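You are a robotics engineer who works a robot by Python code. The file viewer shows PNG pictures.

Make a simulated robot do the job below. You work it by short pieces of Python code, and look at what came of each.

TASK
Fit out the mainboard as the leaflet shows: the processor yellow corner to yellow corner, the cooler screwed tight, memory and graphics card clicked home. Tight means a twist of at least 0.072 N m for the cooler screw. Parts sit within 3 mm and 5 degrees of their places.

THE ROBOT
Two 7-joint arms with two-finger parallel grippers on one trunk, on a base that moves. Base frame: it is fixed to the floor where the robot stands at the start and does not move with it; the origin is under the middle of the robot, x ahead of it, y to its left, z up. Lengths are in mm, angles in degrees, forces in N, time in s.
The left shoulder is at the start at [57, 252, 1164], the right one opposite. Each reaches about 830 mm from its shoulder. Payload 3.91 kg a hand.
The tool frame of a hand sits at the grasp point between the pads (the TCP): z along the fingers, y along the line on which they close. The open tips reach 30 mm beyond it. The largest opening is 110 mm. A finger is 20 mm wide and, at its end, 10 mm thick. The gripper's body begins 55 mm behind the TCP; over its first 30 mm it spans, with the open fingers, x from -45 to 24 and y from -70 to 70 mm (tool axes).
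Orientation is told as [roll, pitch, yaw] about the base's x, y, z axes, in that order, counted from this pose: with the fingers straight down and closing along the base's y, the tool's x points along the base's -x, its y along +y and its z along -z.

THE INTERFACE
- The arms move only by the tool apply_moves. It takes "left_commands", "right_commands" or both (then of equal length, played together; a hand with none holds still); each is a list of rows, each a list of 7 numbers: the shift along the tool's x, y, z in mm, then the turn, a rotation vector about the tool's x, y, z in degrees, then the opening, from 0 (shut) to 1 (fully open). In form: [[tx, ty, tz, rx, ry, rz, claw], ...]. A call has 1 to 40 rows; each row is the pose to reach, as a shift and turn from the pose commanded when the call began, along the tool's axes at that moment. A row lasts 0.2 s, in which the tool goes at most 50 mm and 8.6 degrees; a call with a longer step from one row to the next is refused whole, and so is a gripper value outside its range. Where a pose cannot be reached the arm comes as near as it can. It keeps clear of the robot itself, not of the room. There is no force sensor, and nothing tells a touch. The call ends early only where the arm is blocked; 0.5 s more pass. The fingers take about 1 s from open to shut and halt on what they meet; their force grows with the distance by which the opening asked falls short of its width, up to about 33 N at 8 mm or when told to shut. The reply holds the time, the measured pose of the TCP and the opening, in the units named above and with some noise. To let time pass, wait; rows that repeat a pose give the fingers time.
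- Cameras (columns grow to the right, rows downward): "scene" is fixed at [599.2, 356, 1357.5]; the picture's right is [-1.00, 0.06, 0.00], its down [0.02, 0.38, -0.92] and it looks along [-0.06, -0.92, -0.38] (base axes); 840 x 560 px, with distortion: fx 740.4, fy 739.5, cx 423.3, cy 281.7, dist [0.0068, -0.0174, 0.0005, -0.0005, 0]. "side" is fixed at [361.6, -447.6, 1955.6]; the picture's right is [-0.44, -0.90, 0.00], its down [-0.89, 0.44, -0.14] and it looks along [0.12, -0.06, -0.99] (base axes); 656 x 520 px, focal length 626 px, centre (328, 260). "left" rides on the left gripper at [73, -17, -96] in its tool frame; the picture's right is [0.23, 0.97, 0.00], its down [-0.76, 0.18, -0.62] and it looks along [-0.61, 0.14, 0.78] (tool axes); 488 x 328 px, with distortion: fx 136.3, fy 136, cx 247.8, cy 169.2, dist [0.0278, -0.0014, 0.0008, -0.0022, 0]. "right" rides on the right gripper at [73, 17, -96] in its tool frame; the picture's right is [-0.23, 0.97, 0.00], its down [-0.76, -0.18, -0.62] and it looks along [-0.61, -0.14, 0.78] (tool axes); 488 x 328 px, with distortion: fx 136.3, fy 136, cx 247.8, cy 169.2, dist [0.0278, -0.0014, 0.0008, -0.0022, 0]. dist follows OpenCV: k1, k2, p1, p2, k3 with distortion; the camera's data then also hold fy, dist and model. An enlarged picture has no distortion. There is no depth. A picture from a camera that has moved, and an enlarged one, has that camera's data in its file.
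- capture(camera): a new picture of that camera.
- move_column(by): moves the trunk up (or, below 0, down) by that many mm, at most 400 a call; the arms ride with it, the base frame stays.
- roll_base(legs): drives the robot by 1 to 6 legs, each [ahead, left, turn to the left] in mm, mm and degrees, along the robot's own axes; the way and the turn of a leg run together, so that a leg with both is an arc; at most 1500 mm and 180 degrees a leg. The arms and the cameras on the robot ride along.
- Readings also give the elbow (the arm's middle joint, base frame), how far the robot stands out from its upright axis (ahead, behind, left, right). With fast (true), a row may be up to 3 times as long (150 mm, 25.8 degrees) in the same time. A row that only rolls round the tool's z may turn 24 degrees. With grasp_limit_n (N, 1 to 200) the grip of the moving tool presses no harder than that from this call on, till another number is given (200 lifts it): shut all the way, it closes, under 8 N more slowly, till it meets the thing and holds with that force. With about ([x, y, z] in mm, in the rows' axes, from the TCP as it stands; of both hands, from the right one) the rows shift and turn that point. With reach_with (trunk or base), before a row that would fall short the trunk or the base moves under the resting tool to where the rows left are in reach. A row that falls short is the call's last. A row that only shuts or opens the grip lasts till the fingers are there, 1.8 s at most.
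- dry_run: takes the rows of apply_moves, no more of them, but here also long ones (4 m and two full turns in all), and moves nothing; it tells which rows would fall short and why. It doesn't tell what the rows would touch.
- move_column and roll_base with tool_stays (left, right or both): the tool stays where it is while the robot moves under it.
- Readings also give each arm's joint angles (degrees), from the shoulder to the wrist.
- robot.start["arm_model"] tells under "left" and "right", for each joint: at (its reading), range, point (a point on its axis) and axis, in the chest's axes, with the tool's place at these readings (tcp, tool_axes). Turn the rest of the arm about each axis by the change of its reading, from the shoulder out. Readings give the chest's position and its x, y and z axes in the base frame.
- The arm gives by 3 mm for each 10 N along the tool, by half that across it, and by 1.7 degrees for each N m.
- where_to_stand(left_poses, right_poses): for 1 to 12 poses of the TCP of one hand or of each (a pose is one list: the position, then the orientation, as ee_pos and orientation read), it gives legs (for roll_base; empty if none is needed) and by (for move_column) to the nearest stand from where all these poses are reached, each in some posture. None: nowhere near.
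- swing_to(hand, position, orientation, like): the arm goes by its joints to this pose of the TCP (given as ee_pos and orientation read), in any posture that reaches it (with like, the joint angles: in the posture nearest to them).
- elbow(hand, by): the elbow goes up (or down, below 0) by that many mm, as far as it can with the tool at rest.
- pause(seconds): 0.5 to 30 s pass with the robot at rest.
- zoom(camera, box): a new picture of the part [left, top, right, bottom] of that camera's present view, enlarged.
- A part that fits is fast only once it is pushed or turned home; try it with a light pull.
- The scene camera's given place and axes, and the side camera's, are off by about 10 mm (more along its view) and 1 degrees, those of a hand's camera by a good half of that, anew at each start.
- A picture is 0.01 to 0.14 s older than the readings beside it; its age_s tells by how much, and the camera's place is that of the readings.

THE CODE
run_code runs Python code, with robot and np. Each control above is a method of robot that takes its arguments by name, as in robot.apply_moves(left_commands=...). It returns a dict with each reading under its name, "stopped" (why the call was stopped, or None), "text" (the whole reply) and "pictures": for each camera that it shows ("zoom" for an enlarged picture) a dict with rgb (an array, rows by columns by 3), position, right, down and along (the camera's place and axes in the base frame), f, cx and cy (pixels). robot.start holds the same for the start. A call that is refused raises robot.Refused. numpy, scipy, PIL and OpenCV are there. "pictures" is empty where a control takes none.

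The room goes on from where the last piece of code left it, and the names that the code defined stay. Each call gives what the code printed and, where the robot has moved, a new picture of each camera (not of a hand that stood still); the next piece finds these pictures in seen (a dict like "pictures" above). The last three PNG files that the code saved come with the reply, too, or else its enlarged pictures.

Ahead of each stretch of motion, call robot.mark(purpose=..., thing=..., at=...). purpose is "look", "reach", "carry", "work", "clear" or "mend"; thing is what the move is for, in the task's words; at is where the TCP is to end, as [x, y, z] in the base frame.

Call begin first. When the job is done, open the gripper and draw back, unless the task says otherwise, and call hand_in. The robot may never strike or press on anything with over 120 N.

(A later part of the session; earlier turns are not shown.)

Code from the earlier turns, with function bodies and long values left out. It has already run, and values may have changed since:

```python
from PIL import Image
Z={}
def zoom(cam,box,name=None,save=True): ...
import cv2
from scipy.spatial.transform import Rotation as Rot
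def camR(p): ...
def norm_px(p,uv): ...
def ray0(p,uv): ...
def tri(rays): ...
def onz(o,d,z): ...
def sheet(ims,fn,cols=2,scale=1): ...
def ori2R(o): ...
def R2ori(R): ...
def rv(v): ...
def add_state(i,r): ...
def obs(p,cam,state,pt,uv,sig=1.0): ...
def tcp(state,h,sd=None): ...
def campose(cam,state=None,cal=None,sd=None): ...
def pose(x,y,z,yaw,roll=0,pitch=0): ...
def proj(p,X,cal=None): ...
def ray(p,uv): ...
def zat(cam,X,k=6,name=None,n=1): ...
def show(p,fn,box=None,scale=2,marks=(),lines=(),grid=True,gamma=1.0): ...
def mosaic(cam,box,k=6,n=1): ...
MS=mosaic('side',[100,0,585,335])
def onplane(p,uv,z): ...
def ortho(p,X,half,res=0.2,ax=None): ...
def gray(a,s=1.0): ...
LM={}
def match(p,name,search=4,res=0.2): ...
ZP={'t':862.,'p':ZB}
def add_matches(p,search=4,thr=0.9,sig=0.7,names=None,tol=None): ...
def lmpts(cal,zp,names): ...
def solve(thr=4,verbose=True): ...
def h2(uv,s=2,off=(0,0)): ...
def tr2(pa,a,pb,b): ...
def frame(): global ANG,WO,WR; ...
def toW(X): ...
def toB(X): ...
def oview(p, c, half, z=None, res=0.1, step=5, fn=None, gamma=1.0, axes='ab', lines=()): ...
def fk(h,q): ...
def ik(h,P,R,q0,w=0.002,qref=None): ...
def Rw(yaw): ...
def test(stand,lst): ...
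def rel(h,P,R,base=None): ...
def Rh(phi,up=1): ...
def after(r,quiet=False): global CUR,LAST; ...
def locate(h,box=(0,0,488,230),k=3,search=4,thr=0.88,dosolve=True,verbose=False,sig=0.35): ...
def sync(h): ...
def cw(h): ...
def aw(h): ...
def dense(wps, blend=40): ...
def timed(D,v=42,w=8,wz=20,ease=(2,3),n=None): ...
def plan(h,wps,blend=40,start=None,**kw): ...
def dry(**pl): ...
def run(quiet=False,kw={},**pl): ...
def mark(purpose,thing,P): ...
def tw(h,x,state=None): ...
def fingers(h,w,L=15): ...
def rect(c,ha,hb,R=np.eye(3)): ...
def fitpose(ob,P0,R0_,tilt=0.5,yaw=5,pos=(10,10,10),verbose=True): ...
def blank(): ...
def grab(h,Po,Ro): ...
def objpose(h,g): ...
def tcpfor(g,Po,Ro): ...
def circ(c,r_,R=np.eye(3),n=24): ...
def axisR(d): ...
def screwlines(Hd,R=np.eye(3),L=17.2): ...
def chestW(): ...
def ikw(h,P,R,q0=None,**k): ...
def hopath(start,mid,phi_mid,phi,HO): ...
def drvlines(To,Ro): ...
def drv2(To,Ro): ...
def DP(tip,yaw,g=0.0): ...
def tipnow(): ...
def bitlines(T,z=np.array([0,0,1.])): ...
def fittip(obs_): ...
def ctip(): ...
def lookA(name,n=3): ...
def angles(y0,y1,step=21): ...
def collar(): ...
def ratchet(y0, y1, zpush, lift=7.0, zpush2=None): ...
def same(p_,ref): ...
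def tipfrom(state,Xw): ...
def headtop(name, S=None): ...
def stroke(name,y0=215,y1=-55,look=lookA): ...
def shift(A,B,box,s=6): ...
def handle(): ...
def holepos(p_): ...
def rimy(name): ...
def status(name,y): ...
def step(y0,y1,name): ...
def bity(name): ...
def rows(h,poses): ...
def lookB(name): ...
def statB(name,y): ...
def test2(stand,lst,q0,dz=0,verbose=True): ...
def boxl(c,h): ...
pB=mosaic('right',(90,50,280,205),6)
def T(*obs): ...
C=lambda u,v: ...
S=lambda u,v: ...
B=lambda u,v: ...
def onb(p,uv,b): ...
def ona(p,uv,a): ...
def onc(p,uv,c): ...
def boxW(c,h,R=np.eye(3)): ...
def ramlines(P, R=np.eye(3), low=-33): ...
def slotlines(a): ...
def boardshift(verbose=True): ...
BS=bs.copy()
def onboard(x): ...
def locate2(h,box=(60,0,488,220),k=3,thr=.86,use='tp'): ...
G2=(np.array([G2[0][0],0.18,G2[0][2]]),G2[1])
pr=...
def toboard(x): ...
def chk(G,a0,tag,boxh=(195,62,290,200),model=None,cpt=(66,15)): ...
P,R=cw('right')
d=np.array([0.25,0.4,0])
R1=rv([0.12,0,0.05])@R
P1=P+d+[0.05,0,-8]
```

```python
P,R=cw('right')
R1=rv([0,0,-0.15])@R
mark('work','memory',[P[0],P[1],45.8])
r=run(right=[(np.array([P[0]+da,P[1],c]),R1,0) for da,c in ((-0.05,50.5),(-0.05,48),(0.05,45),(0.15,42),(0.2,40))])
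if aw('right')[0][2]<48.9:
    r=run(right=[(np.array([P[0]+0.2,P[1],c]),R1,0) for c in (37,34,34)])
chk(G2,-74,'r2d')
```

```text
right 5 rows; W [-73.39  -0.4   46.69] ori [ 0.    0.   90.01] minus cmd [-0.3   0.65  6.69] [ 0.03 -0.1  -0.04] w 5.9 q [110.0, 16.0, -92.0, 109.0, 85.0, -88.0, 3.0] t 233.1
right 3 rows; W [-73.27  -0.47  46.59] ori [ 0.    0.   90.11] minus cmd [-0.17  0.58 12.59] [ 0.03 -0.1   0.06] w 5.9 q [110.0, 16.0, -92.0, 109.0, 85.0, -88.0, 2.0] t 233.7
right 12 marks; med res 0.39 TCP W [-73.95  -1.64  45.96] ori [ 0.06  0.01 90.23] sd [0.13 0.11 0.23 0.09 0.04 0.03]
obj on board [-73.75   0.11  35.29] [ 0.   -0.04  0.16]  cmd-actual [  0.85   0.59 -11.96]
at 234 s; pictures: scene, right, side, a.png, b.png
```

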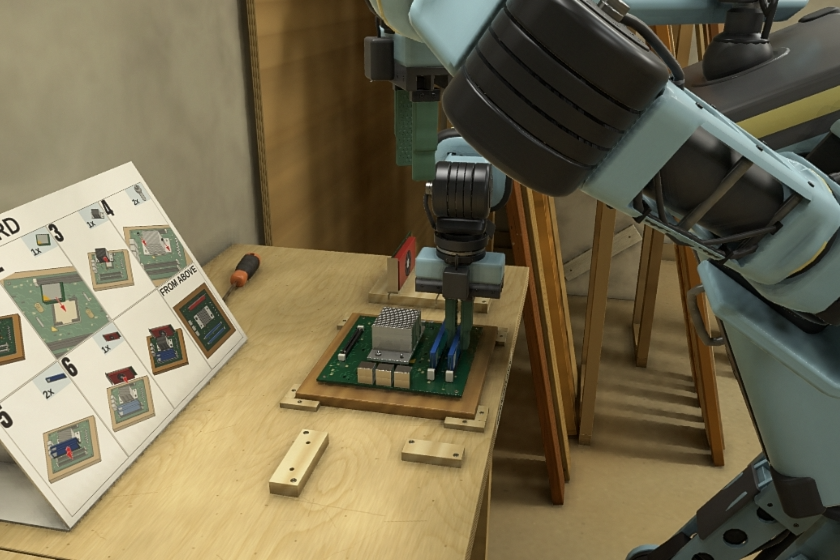

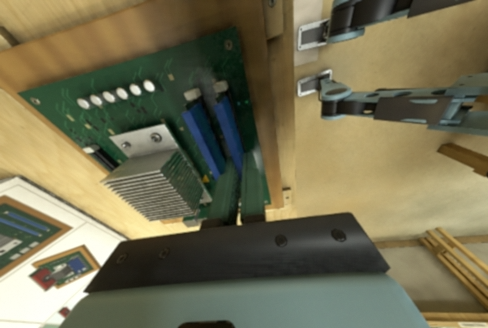

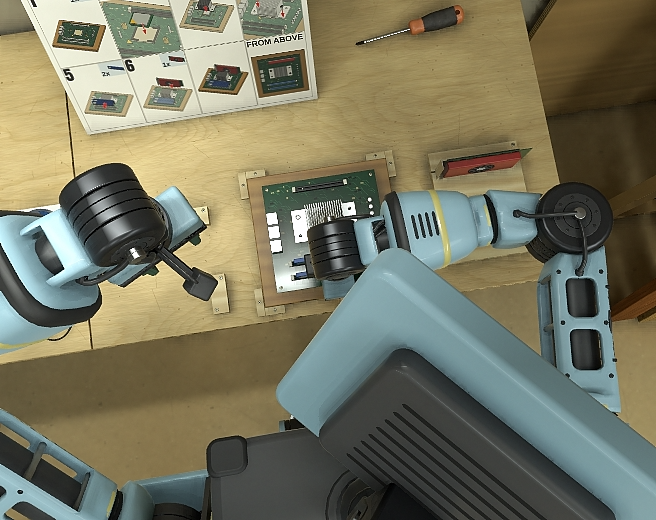

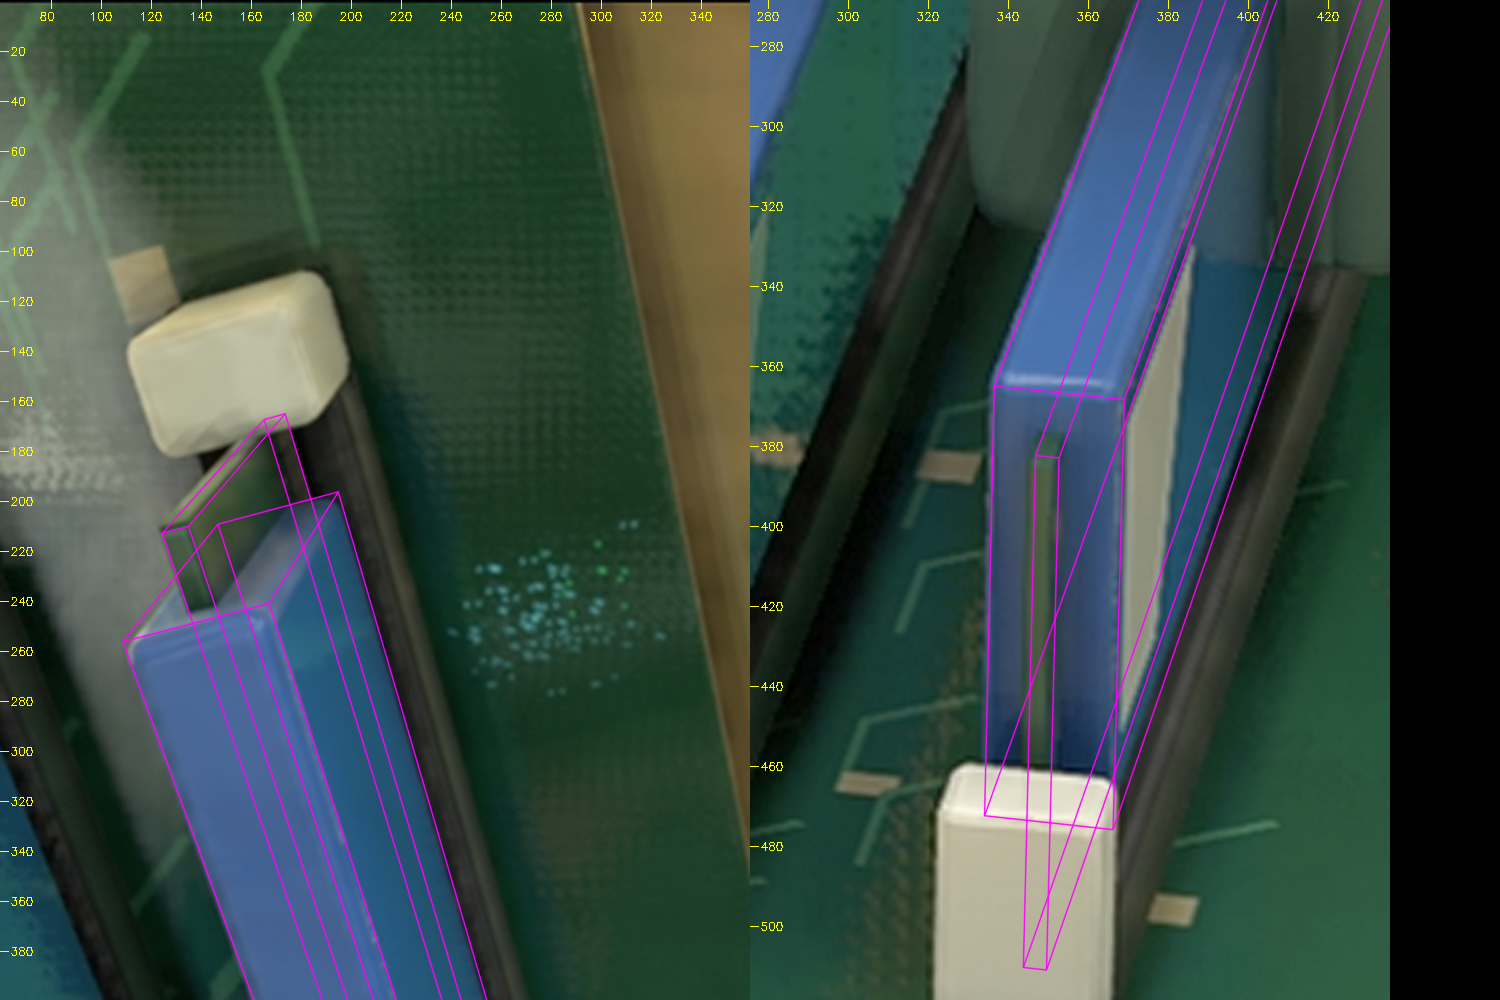

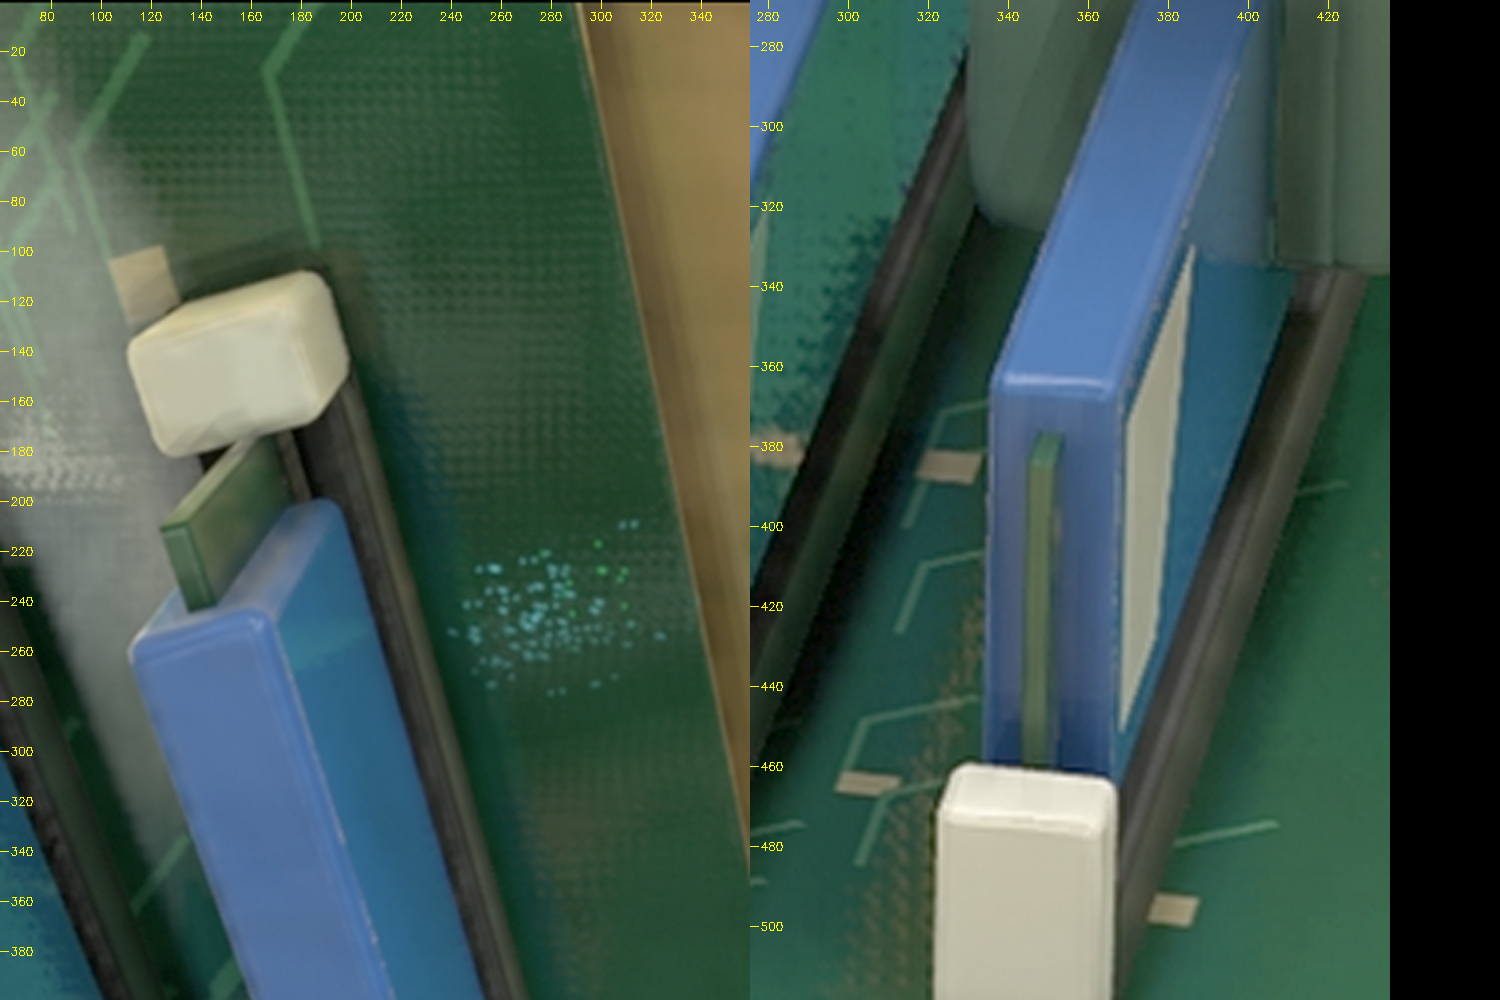

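```python
P,R=cw('right')
P1=np.array([P[0]-0.2,P[1],49.3])
mark('work','memory',[P[0],P[1],45.8])
r=run(right=[(np.array([P[0]-0.1,P[1],41]),R,0),(np.array([P[0]-0.2,P[1],47]),R,0),(P1,R,0),(P1,R,0)])
bs=boardshift()
chk(G2,-74,'r2e')
```

```text
right 4 rows; W [-72.92  -0.57  46.69] ori [ 0.4   0.1  90.31] minus cmd [ 0.37  0.48 -2.61] [-0.07  0.3   0.26] w 5.9 q [110.0, 17.0, -92.0, 109.0, 85.0, -89.0, 2.0] t 234.6
30 marks; shift [-0.37 -0.46] turn 0.0950470370138491 rms 0.048357173665569735
right 12 marks; med res 0.41 TCP W [-73.76  -1.66  46.05] ori [ 0.36  0.04 90.23] sd [0.14 0.11 0.23 0.09 0.04 0.03]
obj on board [-73.61   0.09  35.38] [-0.03  0.26  0.16]  cmd-actual [0.46 0.61 3.25]
at 235 s; pictures: scene, side, a.png, b.png
```

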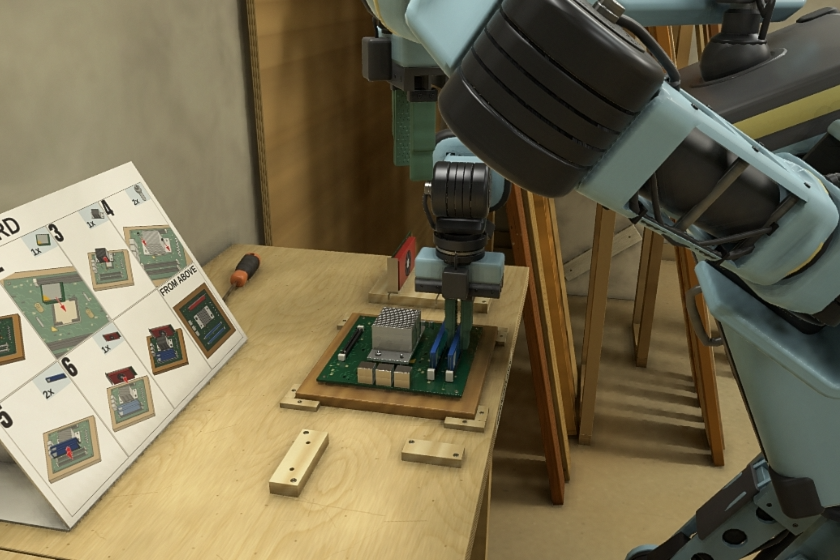

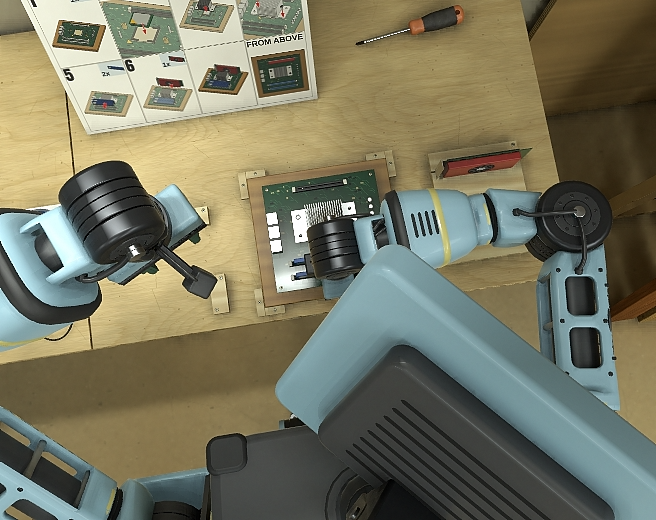

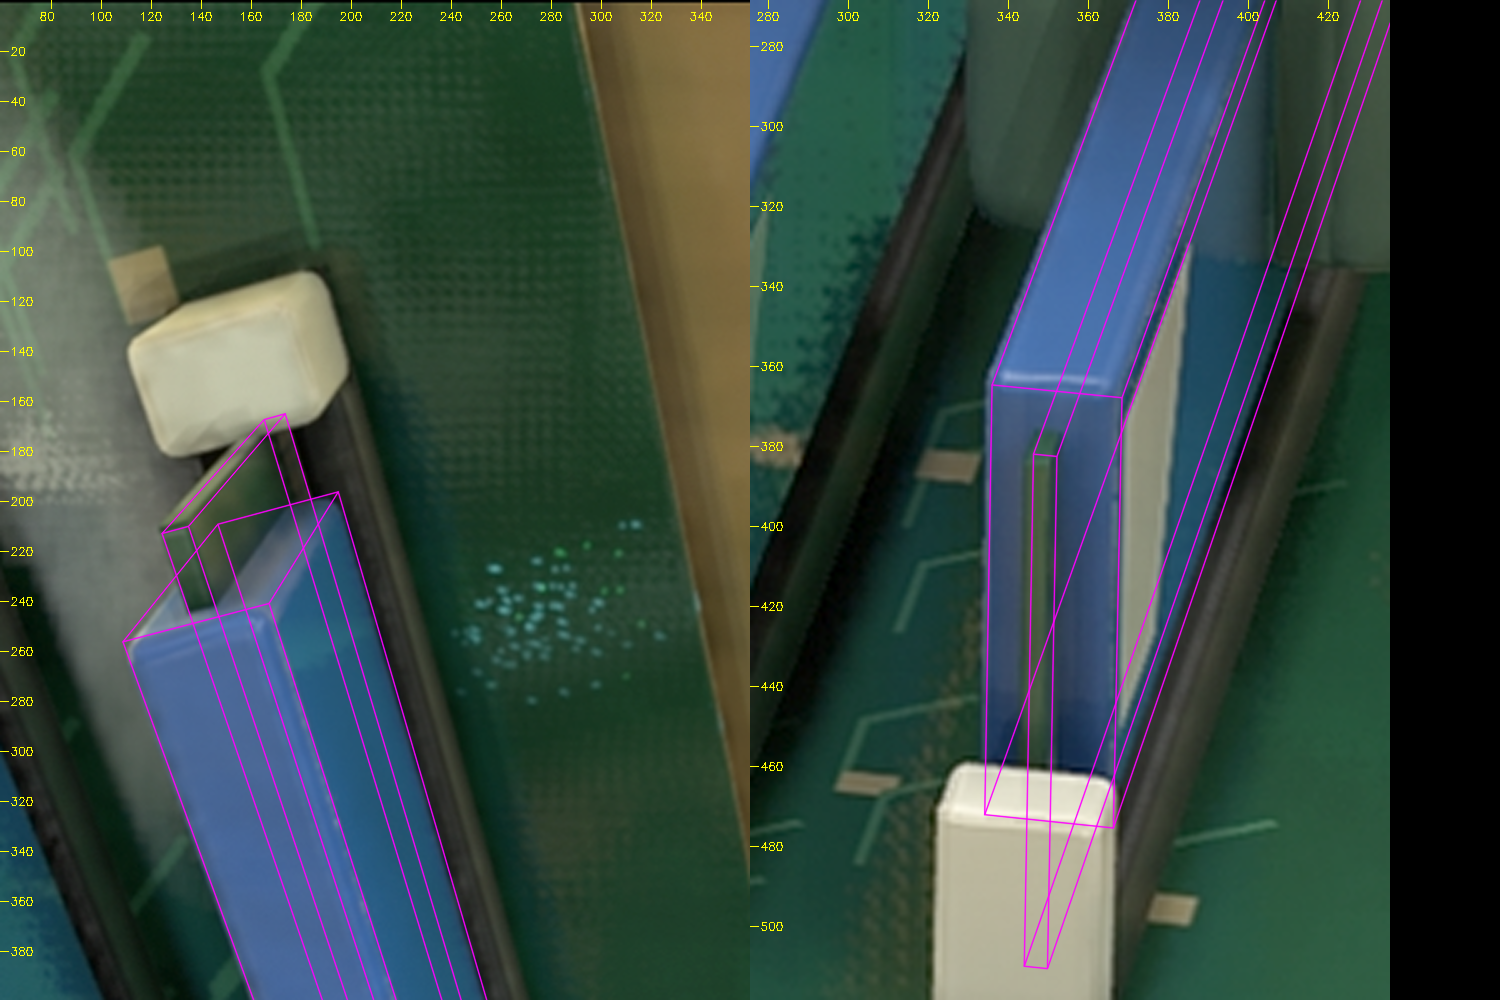

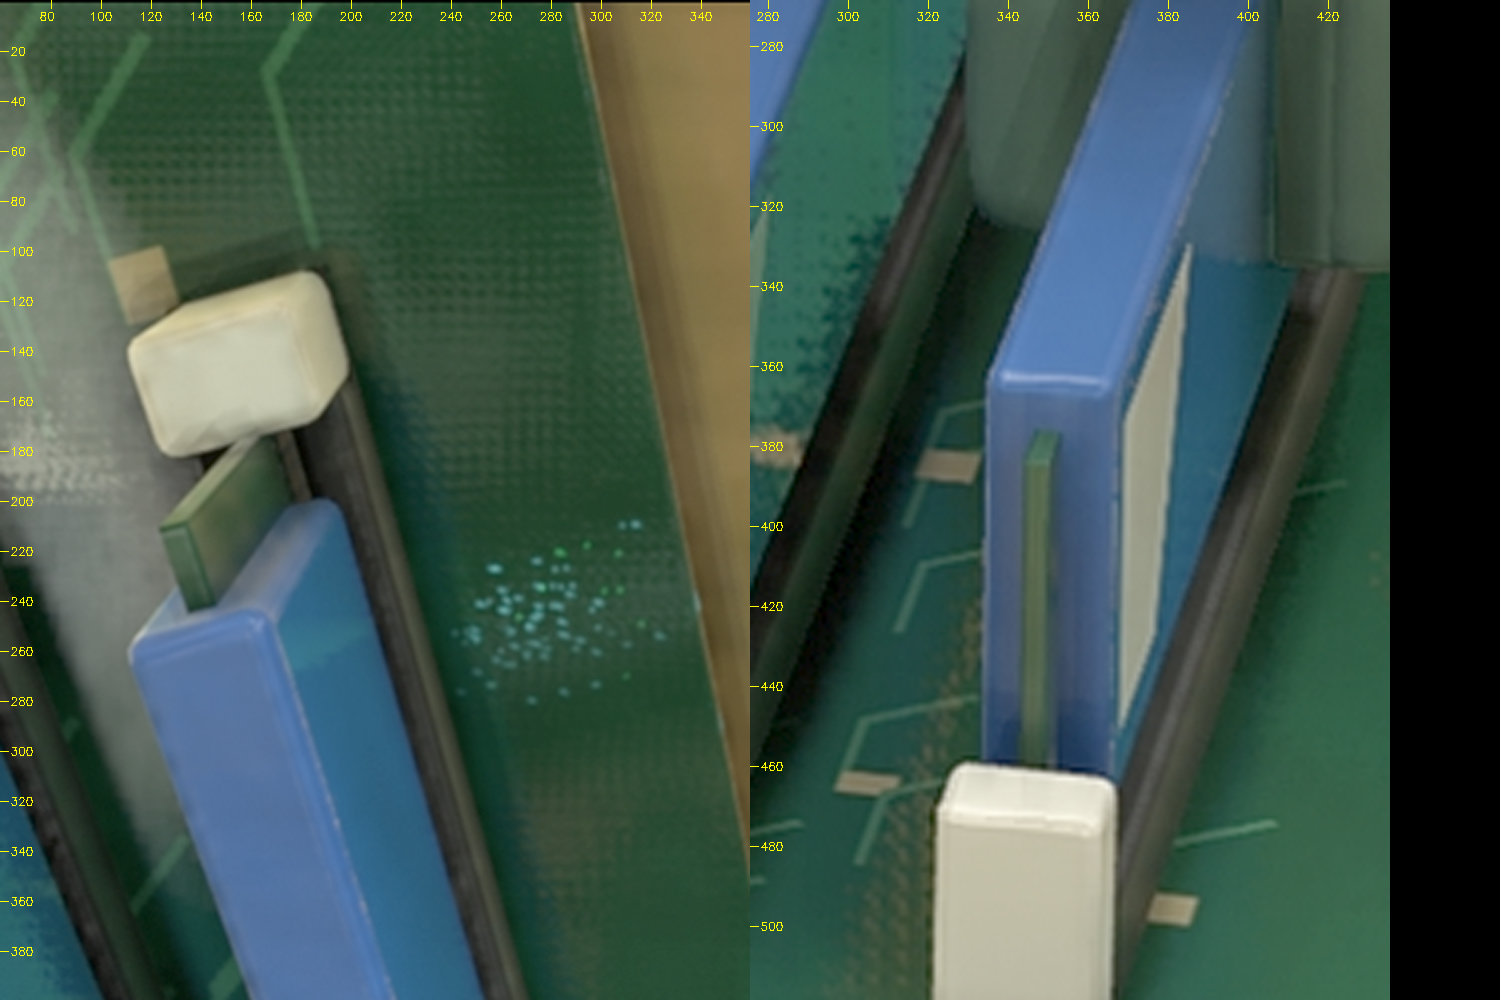

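```python
pcg=zat('scene',toB([68,-280,25]),6,'c_gpu',n=3); psg=zat('side',toB([70,-283,30]),6,'s_gpu',n=3)
pcq=zat('scene',toB([77,0,5]),6,'c_gslot',n=3); psq=zat('side',toB([77,0,5]),6,'s_gslot',n=3)
show(pcg,'a.png',box=(280,60,560,500),scale=2.4,gamma=.7)
show(psg,'b.png',box=(0,130,656,400),scale=2.4,gamma=.7)
a=show(pcq,None,box=(300,130,540,430),scale=3,gamma=.55); b=oview(psq,(77.5,0,7),(58,16),res=.1,step=5,gamma=.55)
sheet([a,b],'c.png',cols=1)
```

```text
at 235 s; pictures: a.png, b.png, c.png
```

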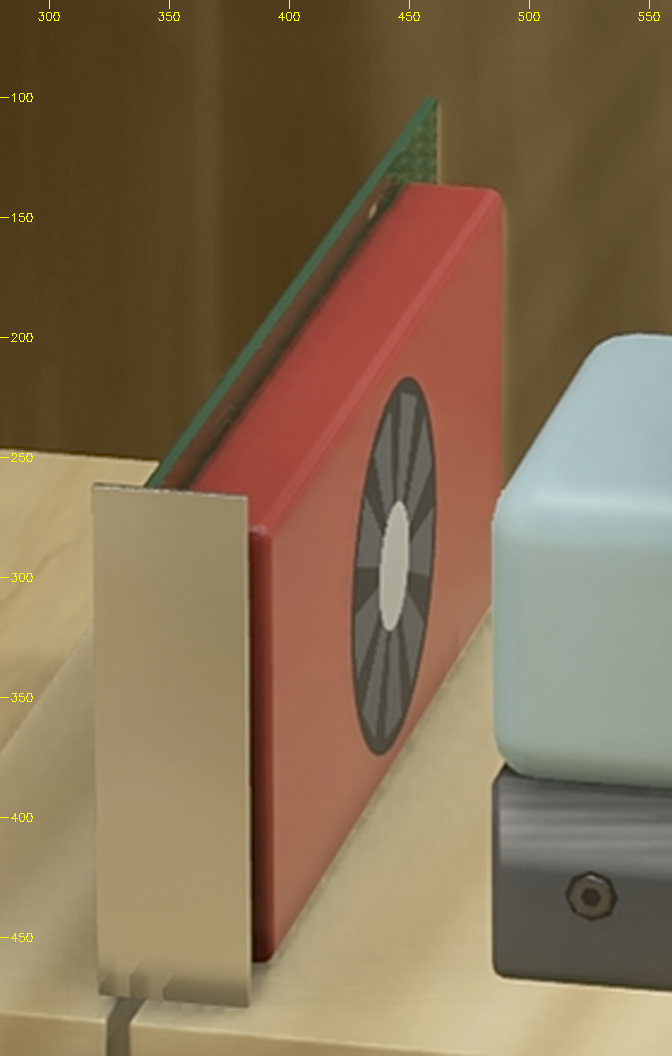

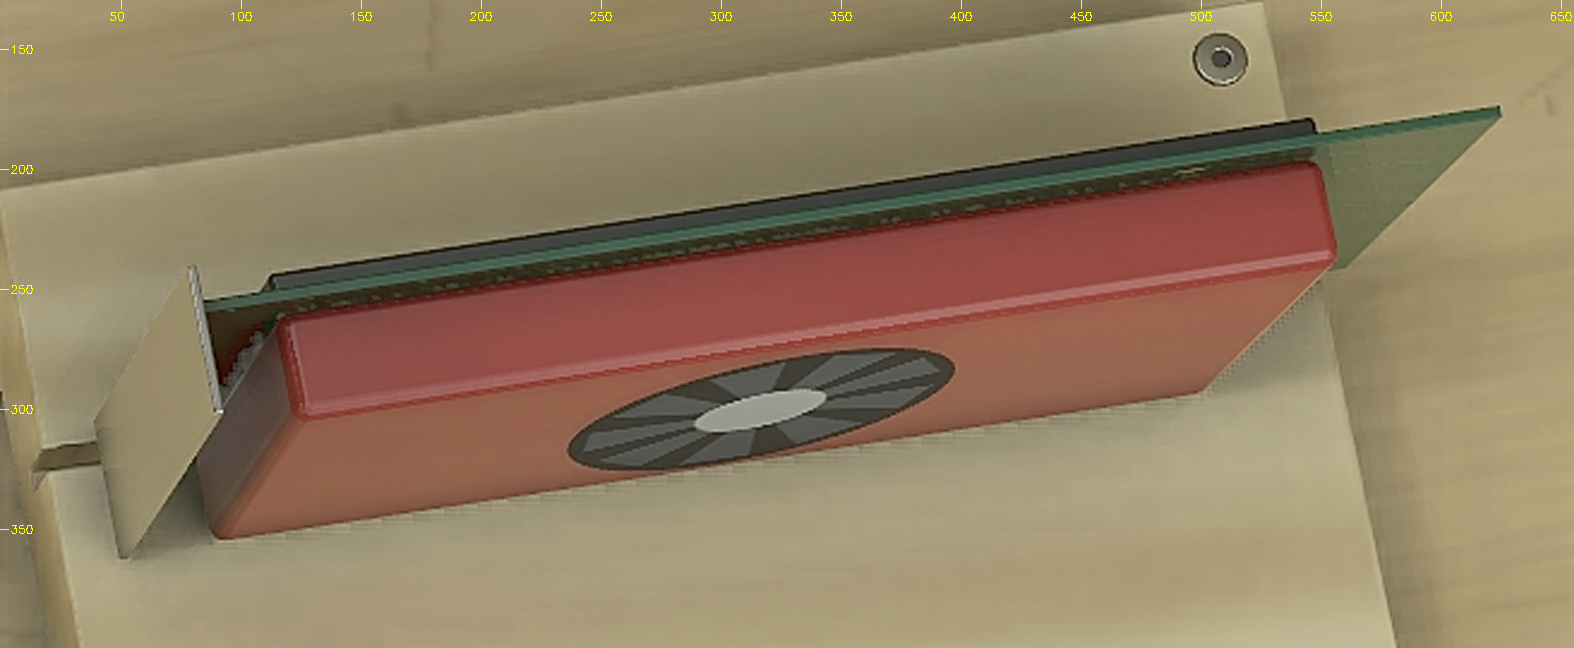

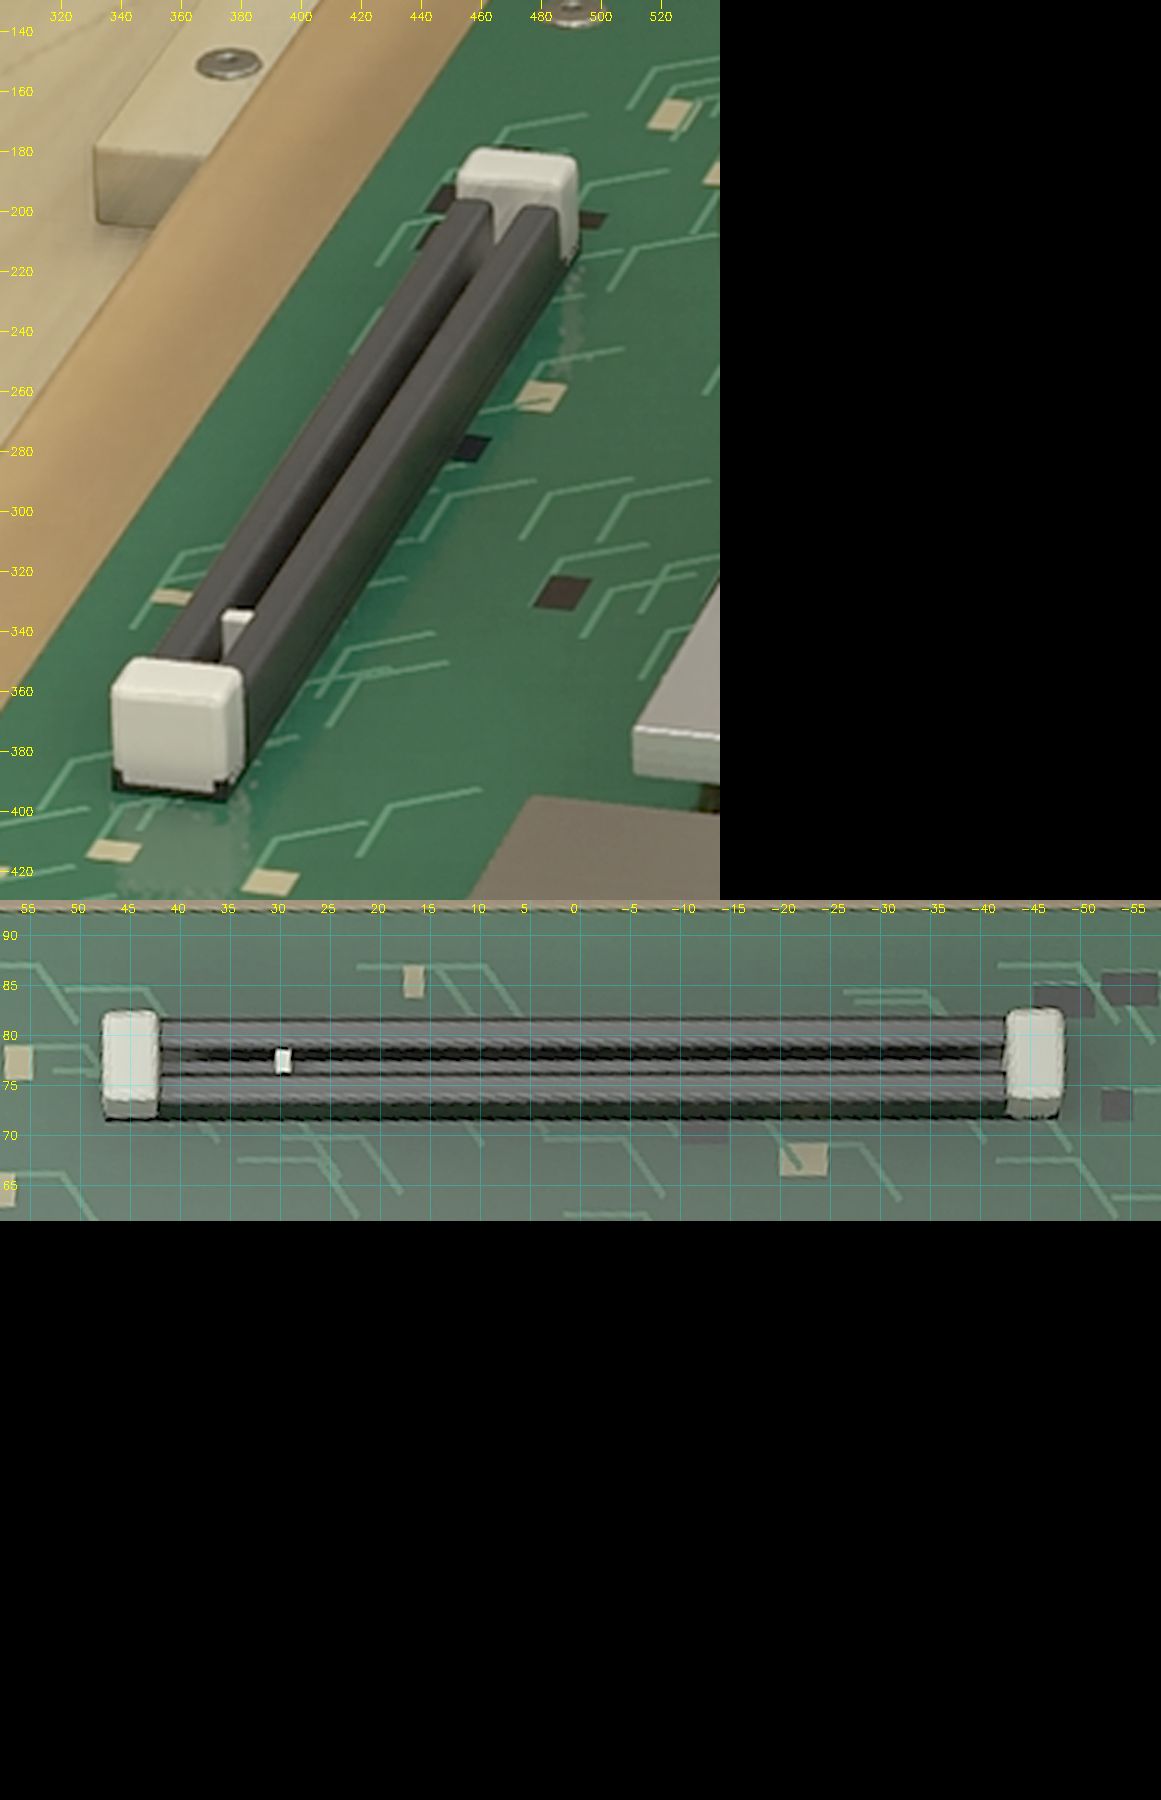

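```python
C=lambda u,v:(pcg,h2((u,v),2.4,(280,60))); S=lambda u,v:(psg,h2((u,v),2.4,(0,130))); B=lambda u,v:(pB,np.array([u,v],float)); D=lambda u,v:(Z['gpu_r2'],h2((u,v),1.2))
print('pcb top -b',T(C(434,98),S(1500.5,110),B(70.5,291)))
print('pcb top +b',T(S(203,304),D(540,161)))
print('pcb bot -b',ona(*B(268.5,238.5),74.3))
print('br top far',T(C(93,486),S(192,266),D(662,112)))
print('br top near',T(C(247,496),S(219,411),D(383,192)))
print('br bot near',T(C(250,1006),S(122,559),D(94,208)))
print('sh top +b near',T(C(272,533),S(299,417),D(283,347)))
print('sh top -b near',T(C(502,191),S(1337,258),B(229,378)))
print('sh bot +b near',T(C(272,962),S(219,540),D(96,298)))
print('sh bot -b near',T(S(1203,392),B(367,313)))
print('backplate top', onc(*S(271,275),48),onc(*S(1311,119),48))
print('slot rail',onb(pcq,h2((476,199),3,(300,130)),-42.8),onb(pcq,h2((541,205),3,(300,130)),-42.8),'latch',onb(pcq,h2((512,188),3,(300,130)),-42.8))
pA=Z['r_rack0']; 
a=show(pA,None,box=(10,150,200,400),scale=4,gamma=.6)
Image.fromarray(a).save('a.png')
```

```text
pcb top -b (array([  75.18, -362.86,   53.06]), [[-0.9, -0.8], [-0.3, 0.4], [1.2, -0.8]])
pcb top +b (array([  75.45, -208.76,   52.73]), [[-0.1, 0.1], [0.0, 0.5]])
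pcb bot -b [  74.3  -362.73   -4.98]
br top far (array([  79.09, -207.29,   56.76]), [[-0.2, -0.4], [-0.4, -0.1], [-2.9, 1.6]])
br top near (array([  61.29, -207.38,   56.99]), [[-0.7, -0.3], [0.4, 0.4], [-1.3, -0.5]])
br bot near (array([  61.24, -207.15,   -5.68]), [[-0.6, -0.2], [-0.1, -0.2], [-1.4, 0.6]])
sh top +b near (array([  61.24, -218.56,   48.39]), [[-1.0, -0.2], [0.5, 0.9], [0.0, -0.6]])
sh top -b near (array([  61.64, -341.92,   48.65]), [[-0.7, -0.7], [-0.7, 0.6], [0.1, -1.1]])
sh bot +b near (array([  61.59, -218.89,   -5.  ]), [[-0.9, -0.5], [-1.1, 0.0], [-1.9, 2.3]])
sh bot -b near (array([  61.49, -342.29,   -4.93]), [[0.0, -0.0], [0.0, 0.0]])
backplate top [  78.99 -218.43   48.  ] [  79.  -342.7   48. ]
slot rail [ 80.44 -42.8    6.72] [ 74.97 -42.8    6.77] latch [ 77.37 -42.8    8.04]
at 235 s; pictures: a.png
```

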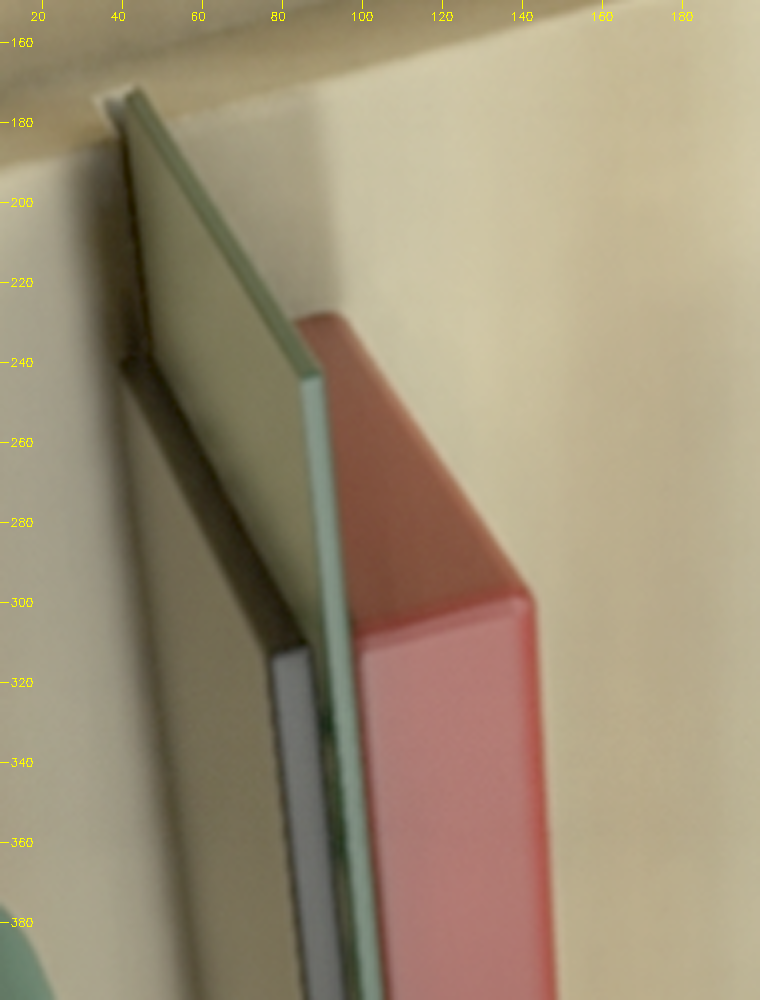

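```python
def zavg(cam,box,n=4):
    return np.mean([robot.zoom(camera=cam,box=[float(v) for v in box])['pictures']['zoom']['rgb'].astype(float) for i in range(n)],0)
im=zavg('side',(228,30,337.3,116.7),6)
im8=(255*(im/255)**.7).astype(np.uint8)
pL=dict(rgb=im8)
show(pL,'a.png',box=(130,100,520,420),scale=3.6)
im2=zavg('side',(125,40,234.3,126.7),6)
show(dict(rgb=(255*(im2/255)**.8).astype(np.uint8)),'b.png',box=(160,60,420,340),scale=4)
```

```text
at 235 s; pictures: a.png, b.png
```

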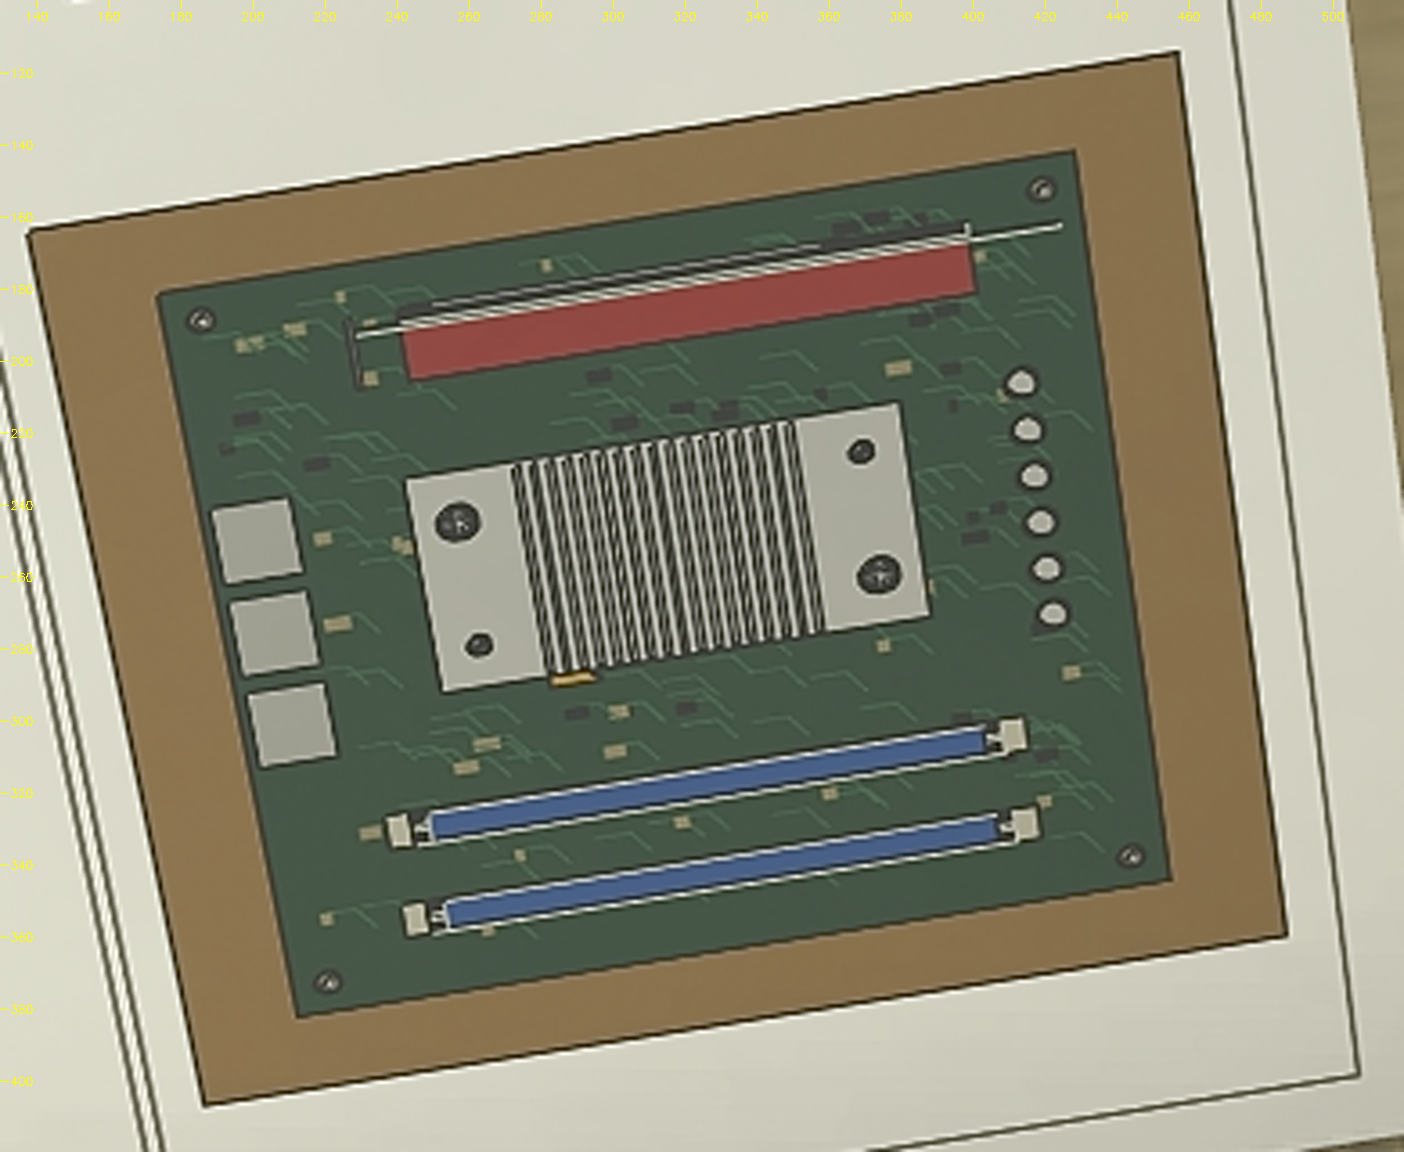

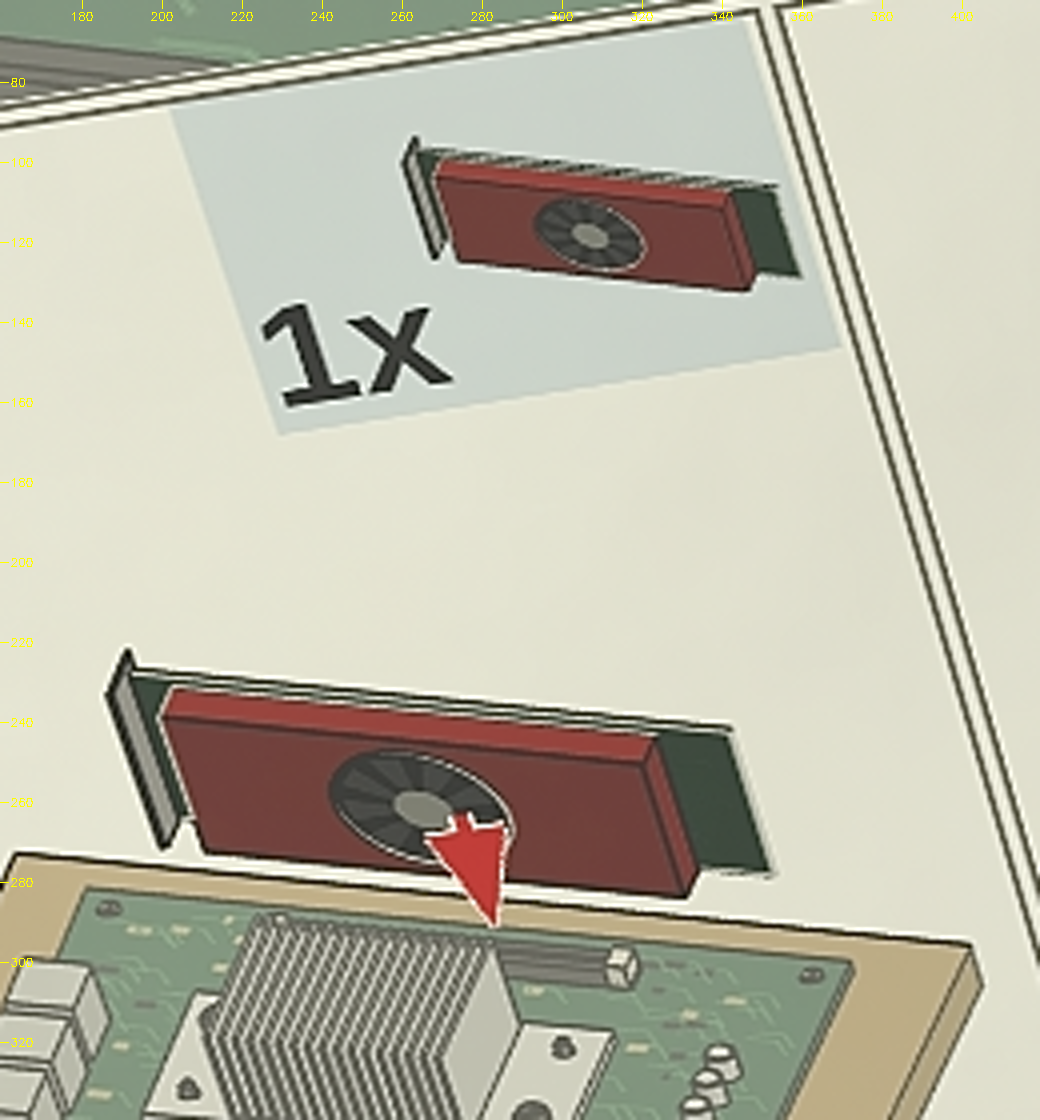

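```python
q={k:toW(onplane(MS,LM[k][0],ZP['p']+0.8)) for k in('b1','b2','b3','b4')}; print(q)
A_=np.mean([abs(v[0]) for v in q.values()]);B_=np.mean([abs(v[1]) for v in q.values()])
src=np.array([(201,320),(1041,189),(1131,857),(328,982)],np.float32); dst=np.array([(A_,B_),(A_,-B_),(-A_,-B_),(-A_,B_)],np.float32)
H=cv2.getPerspectiveTransform(src,dst)
f=lambda *uv:np.round(cv2.perspectiveTransform(np.array([[uv]],np.float32),H)[0,0],1)
for n,uv in dict(board_c1=(158,295),board_c2=(1076,150),board_c3=(1171,880),board_c4=(298,1018),sh_nl=(410,381),sh_nr=(976,291),pcb_l=(356,337),pcb_r=(1062,225),br1=(347,322),br2=(359,388),ram_l=(432,828),ram_r=(987,740),cool1=(406,480),cool2=(899,403),cool3=(930,615),cool4=(443,692),lat1=(399,831),lat2=(1013,735)).items(): print(n,f(*uv))
blank()
```

```text
{'b1': array([86.9 , 91.94,  0.8 ]), 'b2': array([ 86.98, -91.95,   0.8 ]), 'b3': array([-86.96, -91.93,   0.8 ]), 'b4': array([-86.91,  91.94,   0.8 ])}
board_c1 [ 94.7 100. ]
board_c2 [  95.1 -100.5]
board_c3 [ -94.7 -100.2]
board_c4 [-95.3 100.2]
sh_nl [64.  49.7]
sh_nr [ 64.4 -75. ]
pcb_l [76.9 59.6]
pcb_r [ 77.3 -95.4]
br1 [80.9 60.9]
br2 [64.2 60.9]
ram_l [-50.5  62.5]
ram_r [-50.1 -63.5]
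cool1 [39.6 54.4]
cool2 [ 39.6 -54.9]
cool3 [-15.4 -54.9]
cool4 [-15.7  54.7]
lat1 [-50.   69.9]
lat2 [-49.9 -69.4]
at 235 s; pictures: z.png
```

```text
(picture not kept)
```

```python
Hs=np.array([[3.6,0,(0.5-130)*3.6-.5],[0,3.6,(0.5-100)*3.6-.5],[0,0,1]]); H0=H@Hs   # zoom px -> board
res=.1; bb=np.arange(110,-110,-res); aa=np.arange(110,-110,-res)
Gd=np.stack(np.meshgrid(aa,bb,indexing='ij'),-1).astype(np.float32)
uv=cv2.perspectiveTransform(Gd.reshape(1,-1,2),np.linalg.inv(H0)).reshape(len(aa),len(bb),2).astype(np.float32)
rc=cv2.remap(im.astype(np.float32),uv[...,0],uv[...,1],cv2.INTER_CUBIC)
def prof(a0,a1): return rc[int((110-a1)/res):int((110-a0)/res)].mean(0)
def cross(y,b0,b1):
    s=slice(int((110-b0)/res),int((110-b1)/res)); yy=y[s]; m=(yy[:5].mean()+yy[-5:].mean())/2
    i=np.nonzero(np.diff(np.sign(yy-m)))[0]; return np.round(bb[s][i],2).tolist()
def dark(y,b0,b1):
    s=slice(int((110-b0)/res),int((110-b1)/res)); yy=y[s]; return round(bb[s][np.argmin(yy)],2)
p=prof(66,74); y=p[:,0]-p[:,1]; print('shroud',cross(y,54,45),cross(y,-70,-79),'dark',dark(p.sum(1),52,47),dark(p.sum(1),-72,-77),'bracket',dark(p.sum(1),64,58))
for a0 in(-50,-74):
    p=prof(a0-2.3,a0+2.3); y=p[:,2]-p[:,0]; print('ram',cross(y,66,58),cross(y,-58,-66), 'latch',cross(p[:,0],76,70),cross(p[:,0],-70,-76))
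p=prof(5,15); print('cooler',cross(p[:,0],58,50),cross(p[:,0],-50,-58))
for a0 in (-30,0,60,78):
    p=prof(a0-3,a0+3); print('board',a0,dark(p.sum(1),103,97),dark(p.sum(1),-97,-103))
p=prof(76.8,77.8); print('pcb',cross(p[:,0],63,55),cross(p[:,0],-91,-99))
v=(255*(rc.clip(0,255)/255)**.7).astype(np.uint8)
sheet([v[150:600,400:800],v[150:600,1750:2150],v[1500:1950,300:700],v[1500:1950,1550:1950]],'a.png',cols=4)
```

```text
shroud [49.7] [-74.6] dark 50.2 -75.0 bracket 61.6
ram [62.6] [-62.4] latch [72.1] [-71.9]
ram [62.5] [-62.3] latch [72.2] [-71.9]
cooler [54.6] [-54.4]
board -30 100.1 -99.9
board 0 98.2 -99.9
board 60 100.2 -99.9
board 78 100.2 -99.9
pcb [59.4, 58.4, 57.8] [-95.3]
at 235 s; pictures: a.png
```

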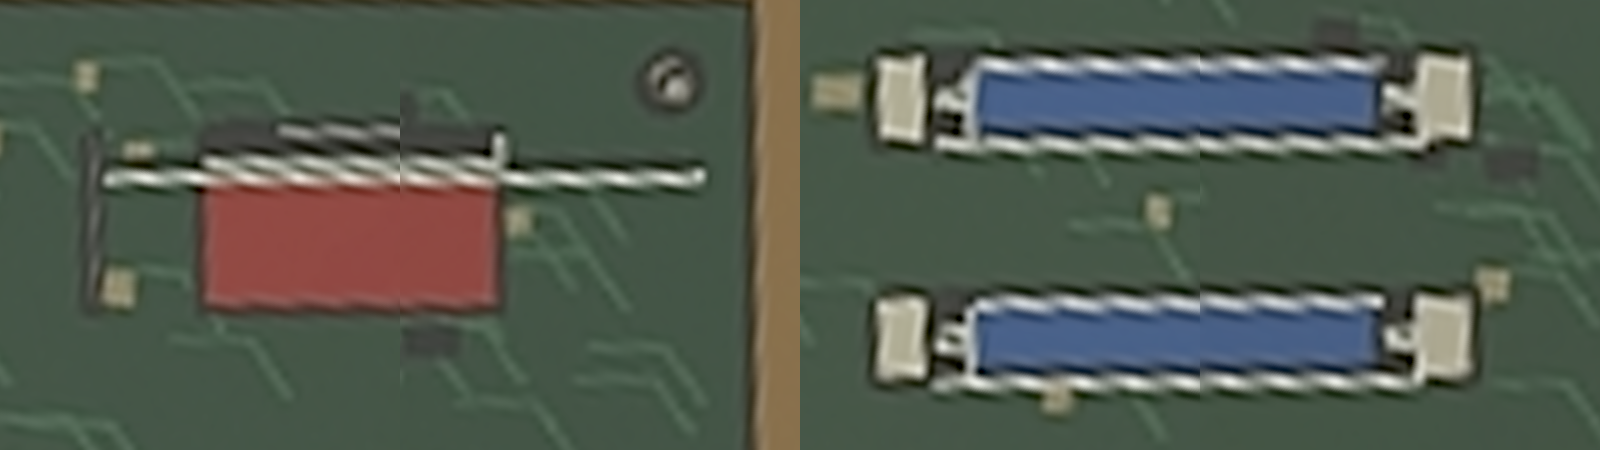

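```python
P,R=cw('right')
g13=13.5/110; g34=34/110
P1=np.array([P[0]-0.2,P[1]-0.3,46.0])
mark('clear','memory',P1+[0,0,50])
r=run(right=[(P1,R,0),(P1,R,g13)])
Pg=np.array([70.1,-267.95,52.])
Rg=Rw(90.1)
pr=plan('right',[(P1+[0,0,58],R,g13),(Pg+[0,0,56],Rg,g34),(Pg+[0.3,-0.3,0],Rg,g34)],blend=24,v=38,ease=(3,4)); print(len(pr))
for x in pr: print(np.round(x[0],1),round(x[2]*110))
dry(right=pr)
pc2=zat('scene',toB([-62,0,25]),6,n=2)
show(pc2,'a.png',box=(200,40,650,540),scale=2,gamma=.7)
```

```text
right 2 rows; W [-73.6   -1.41  45.39] ori [ 0.2  -0.1  90.11] minus cmd [-0.11 -0.06 -0.61] [0.13 0.1  0.06] w 13.9 q [110.0, 17.0, -92.0, 109.0, 85.0, -89.0, 2.0] t 235.3
14
[-73.5  -1.3  55.5] 14
[-73.5  -1.3  74.5] 14
[-69.4  -9.  100.3] 14
[-51.7 -41.7 104.6] 17
[-33.7 -75.2 105.1] 19
[ -15.7 -108.6  105.6] 22
[   2.3 -142.   106.1] 24
[  20.3 -175.5  106.6] 27
[  38.3 -208.9  107.1] 29
[  56.3 -242.4  107.6] 32
[  68.9 -265.7   97.2] 34
[  70.3 -268.1   74.8] 34
[  70.4 -268.2   59.6] 34
[  70.4 -268.2   52. ] 34
dry: every row is in reach
at 235 s; pictures: scene, right, side, a.png
```

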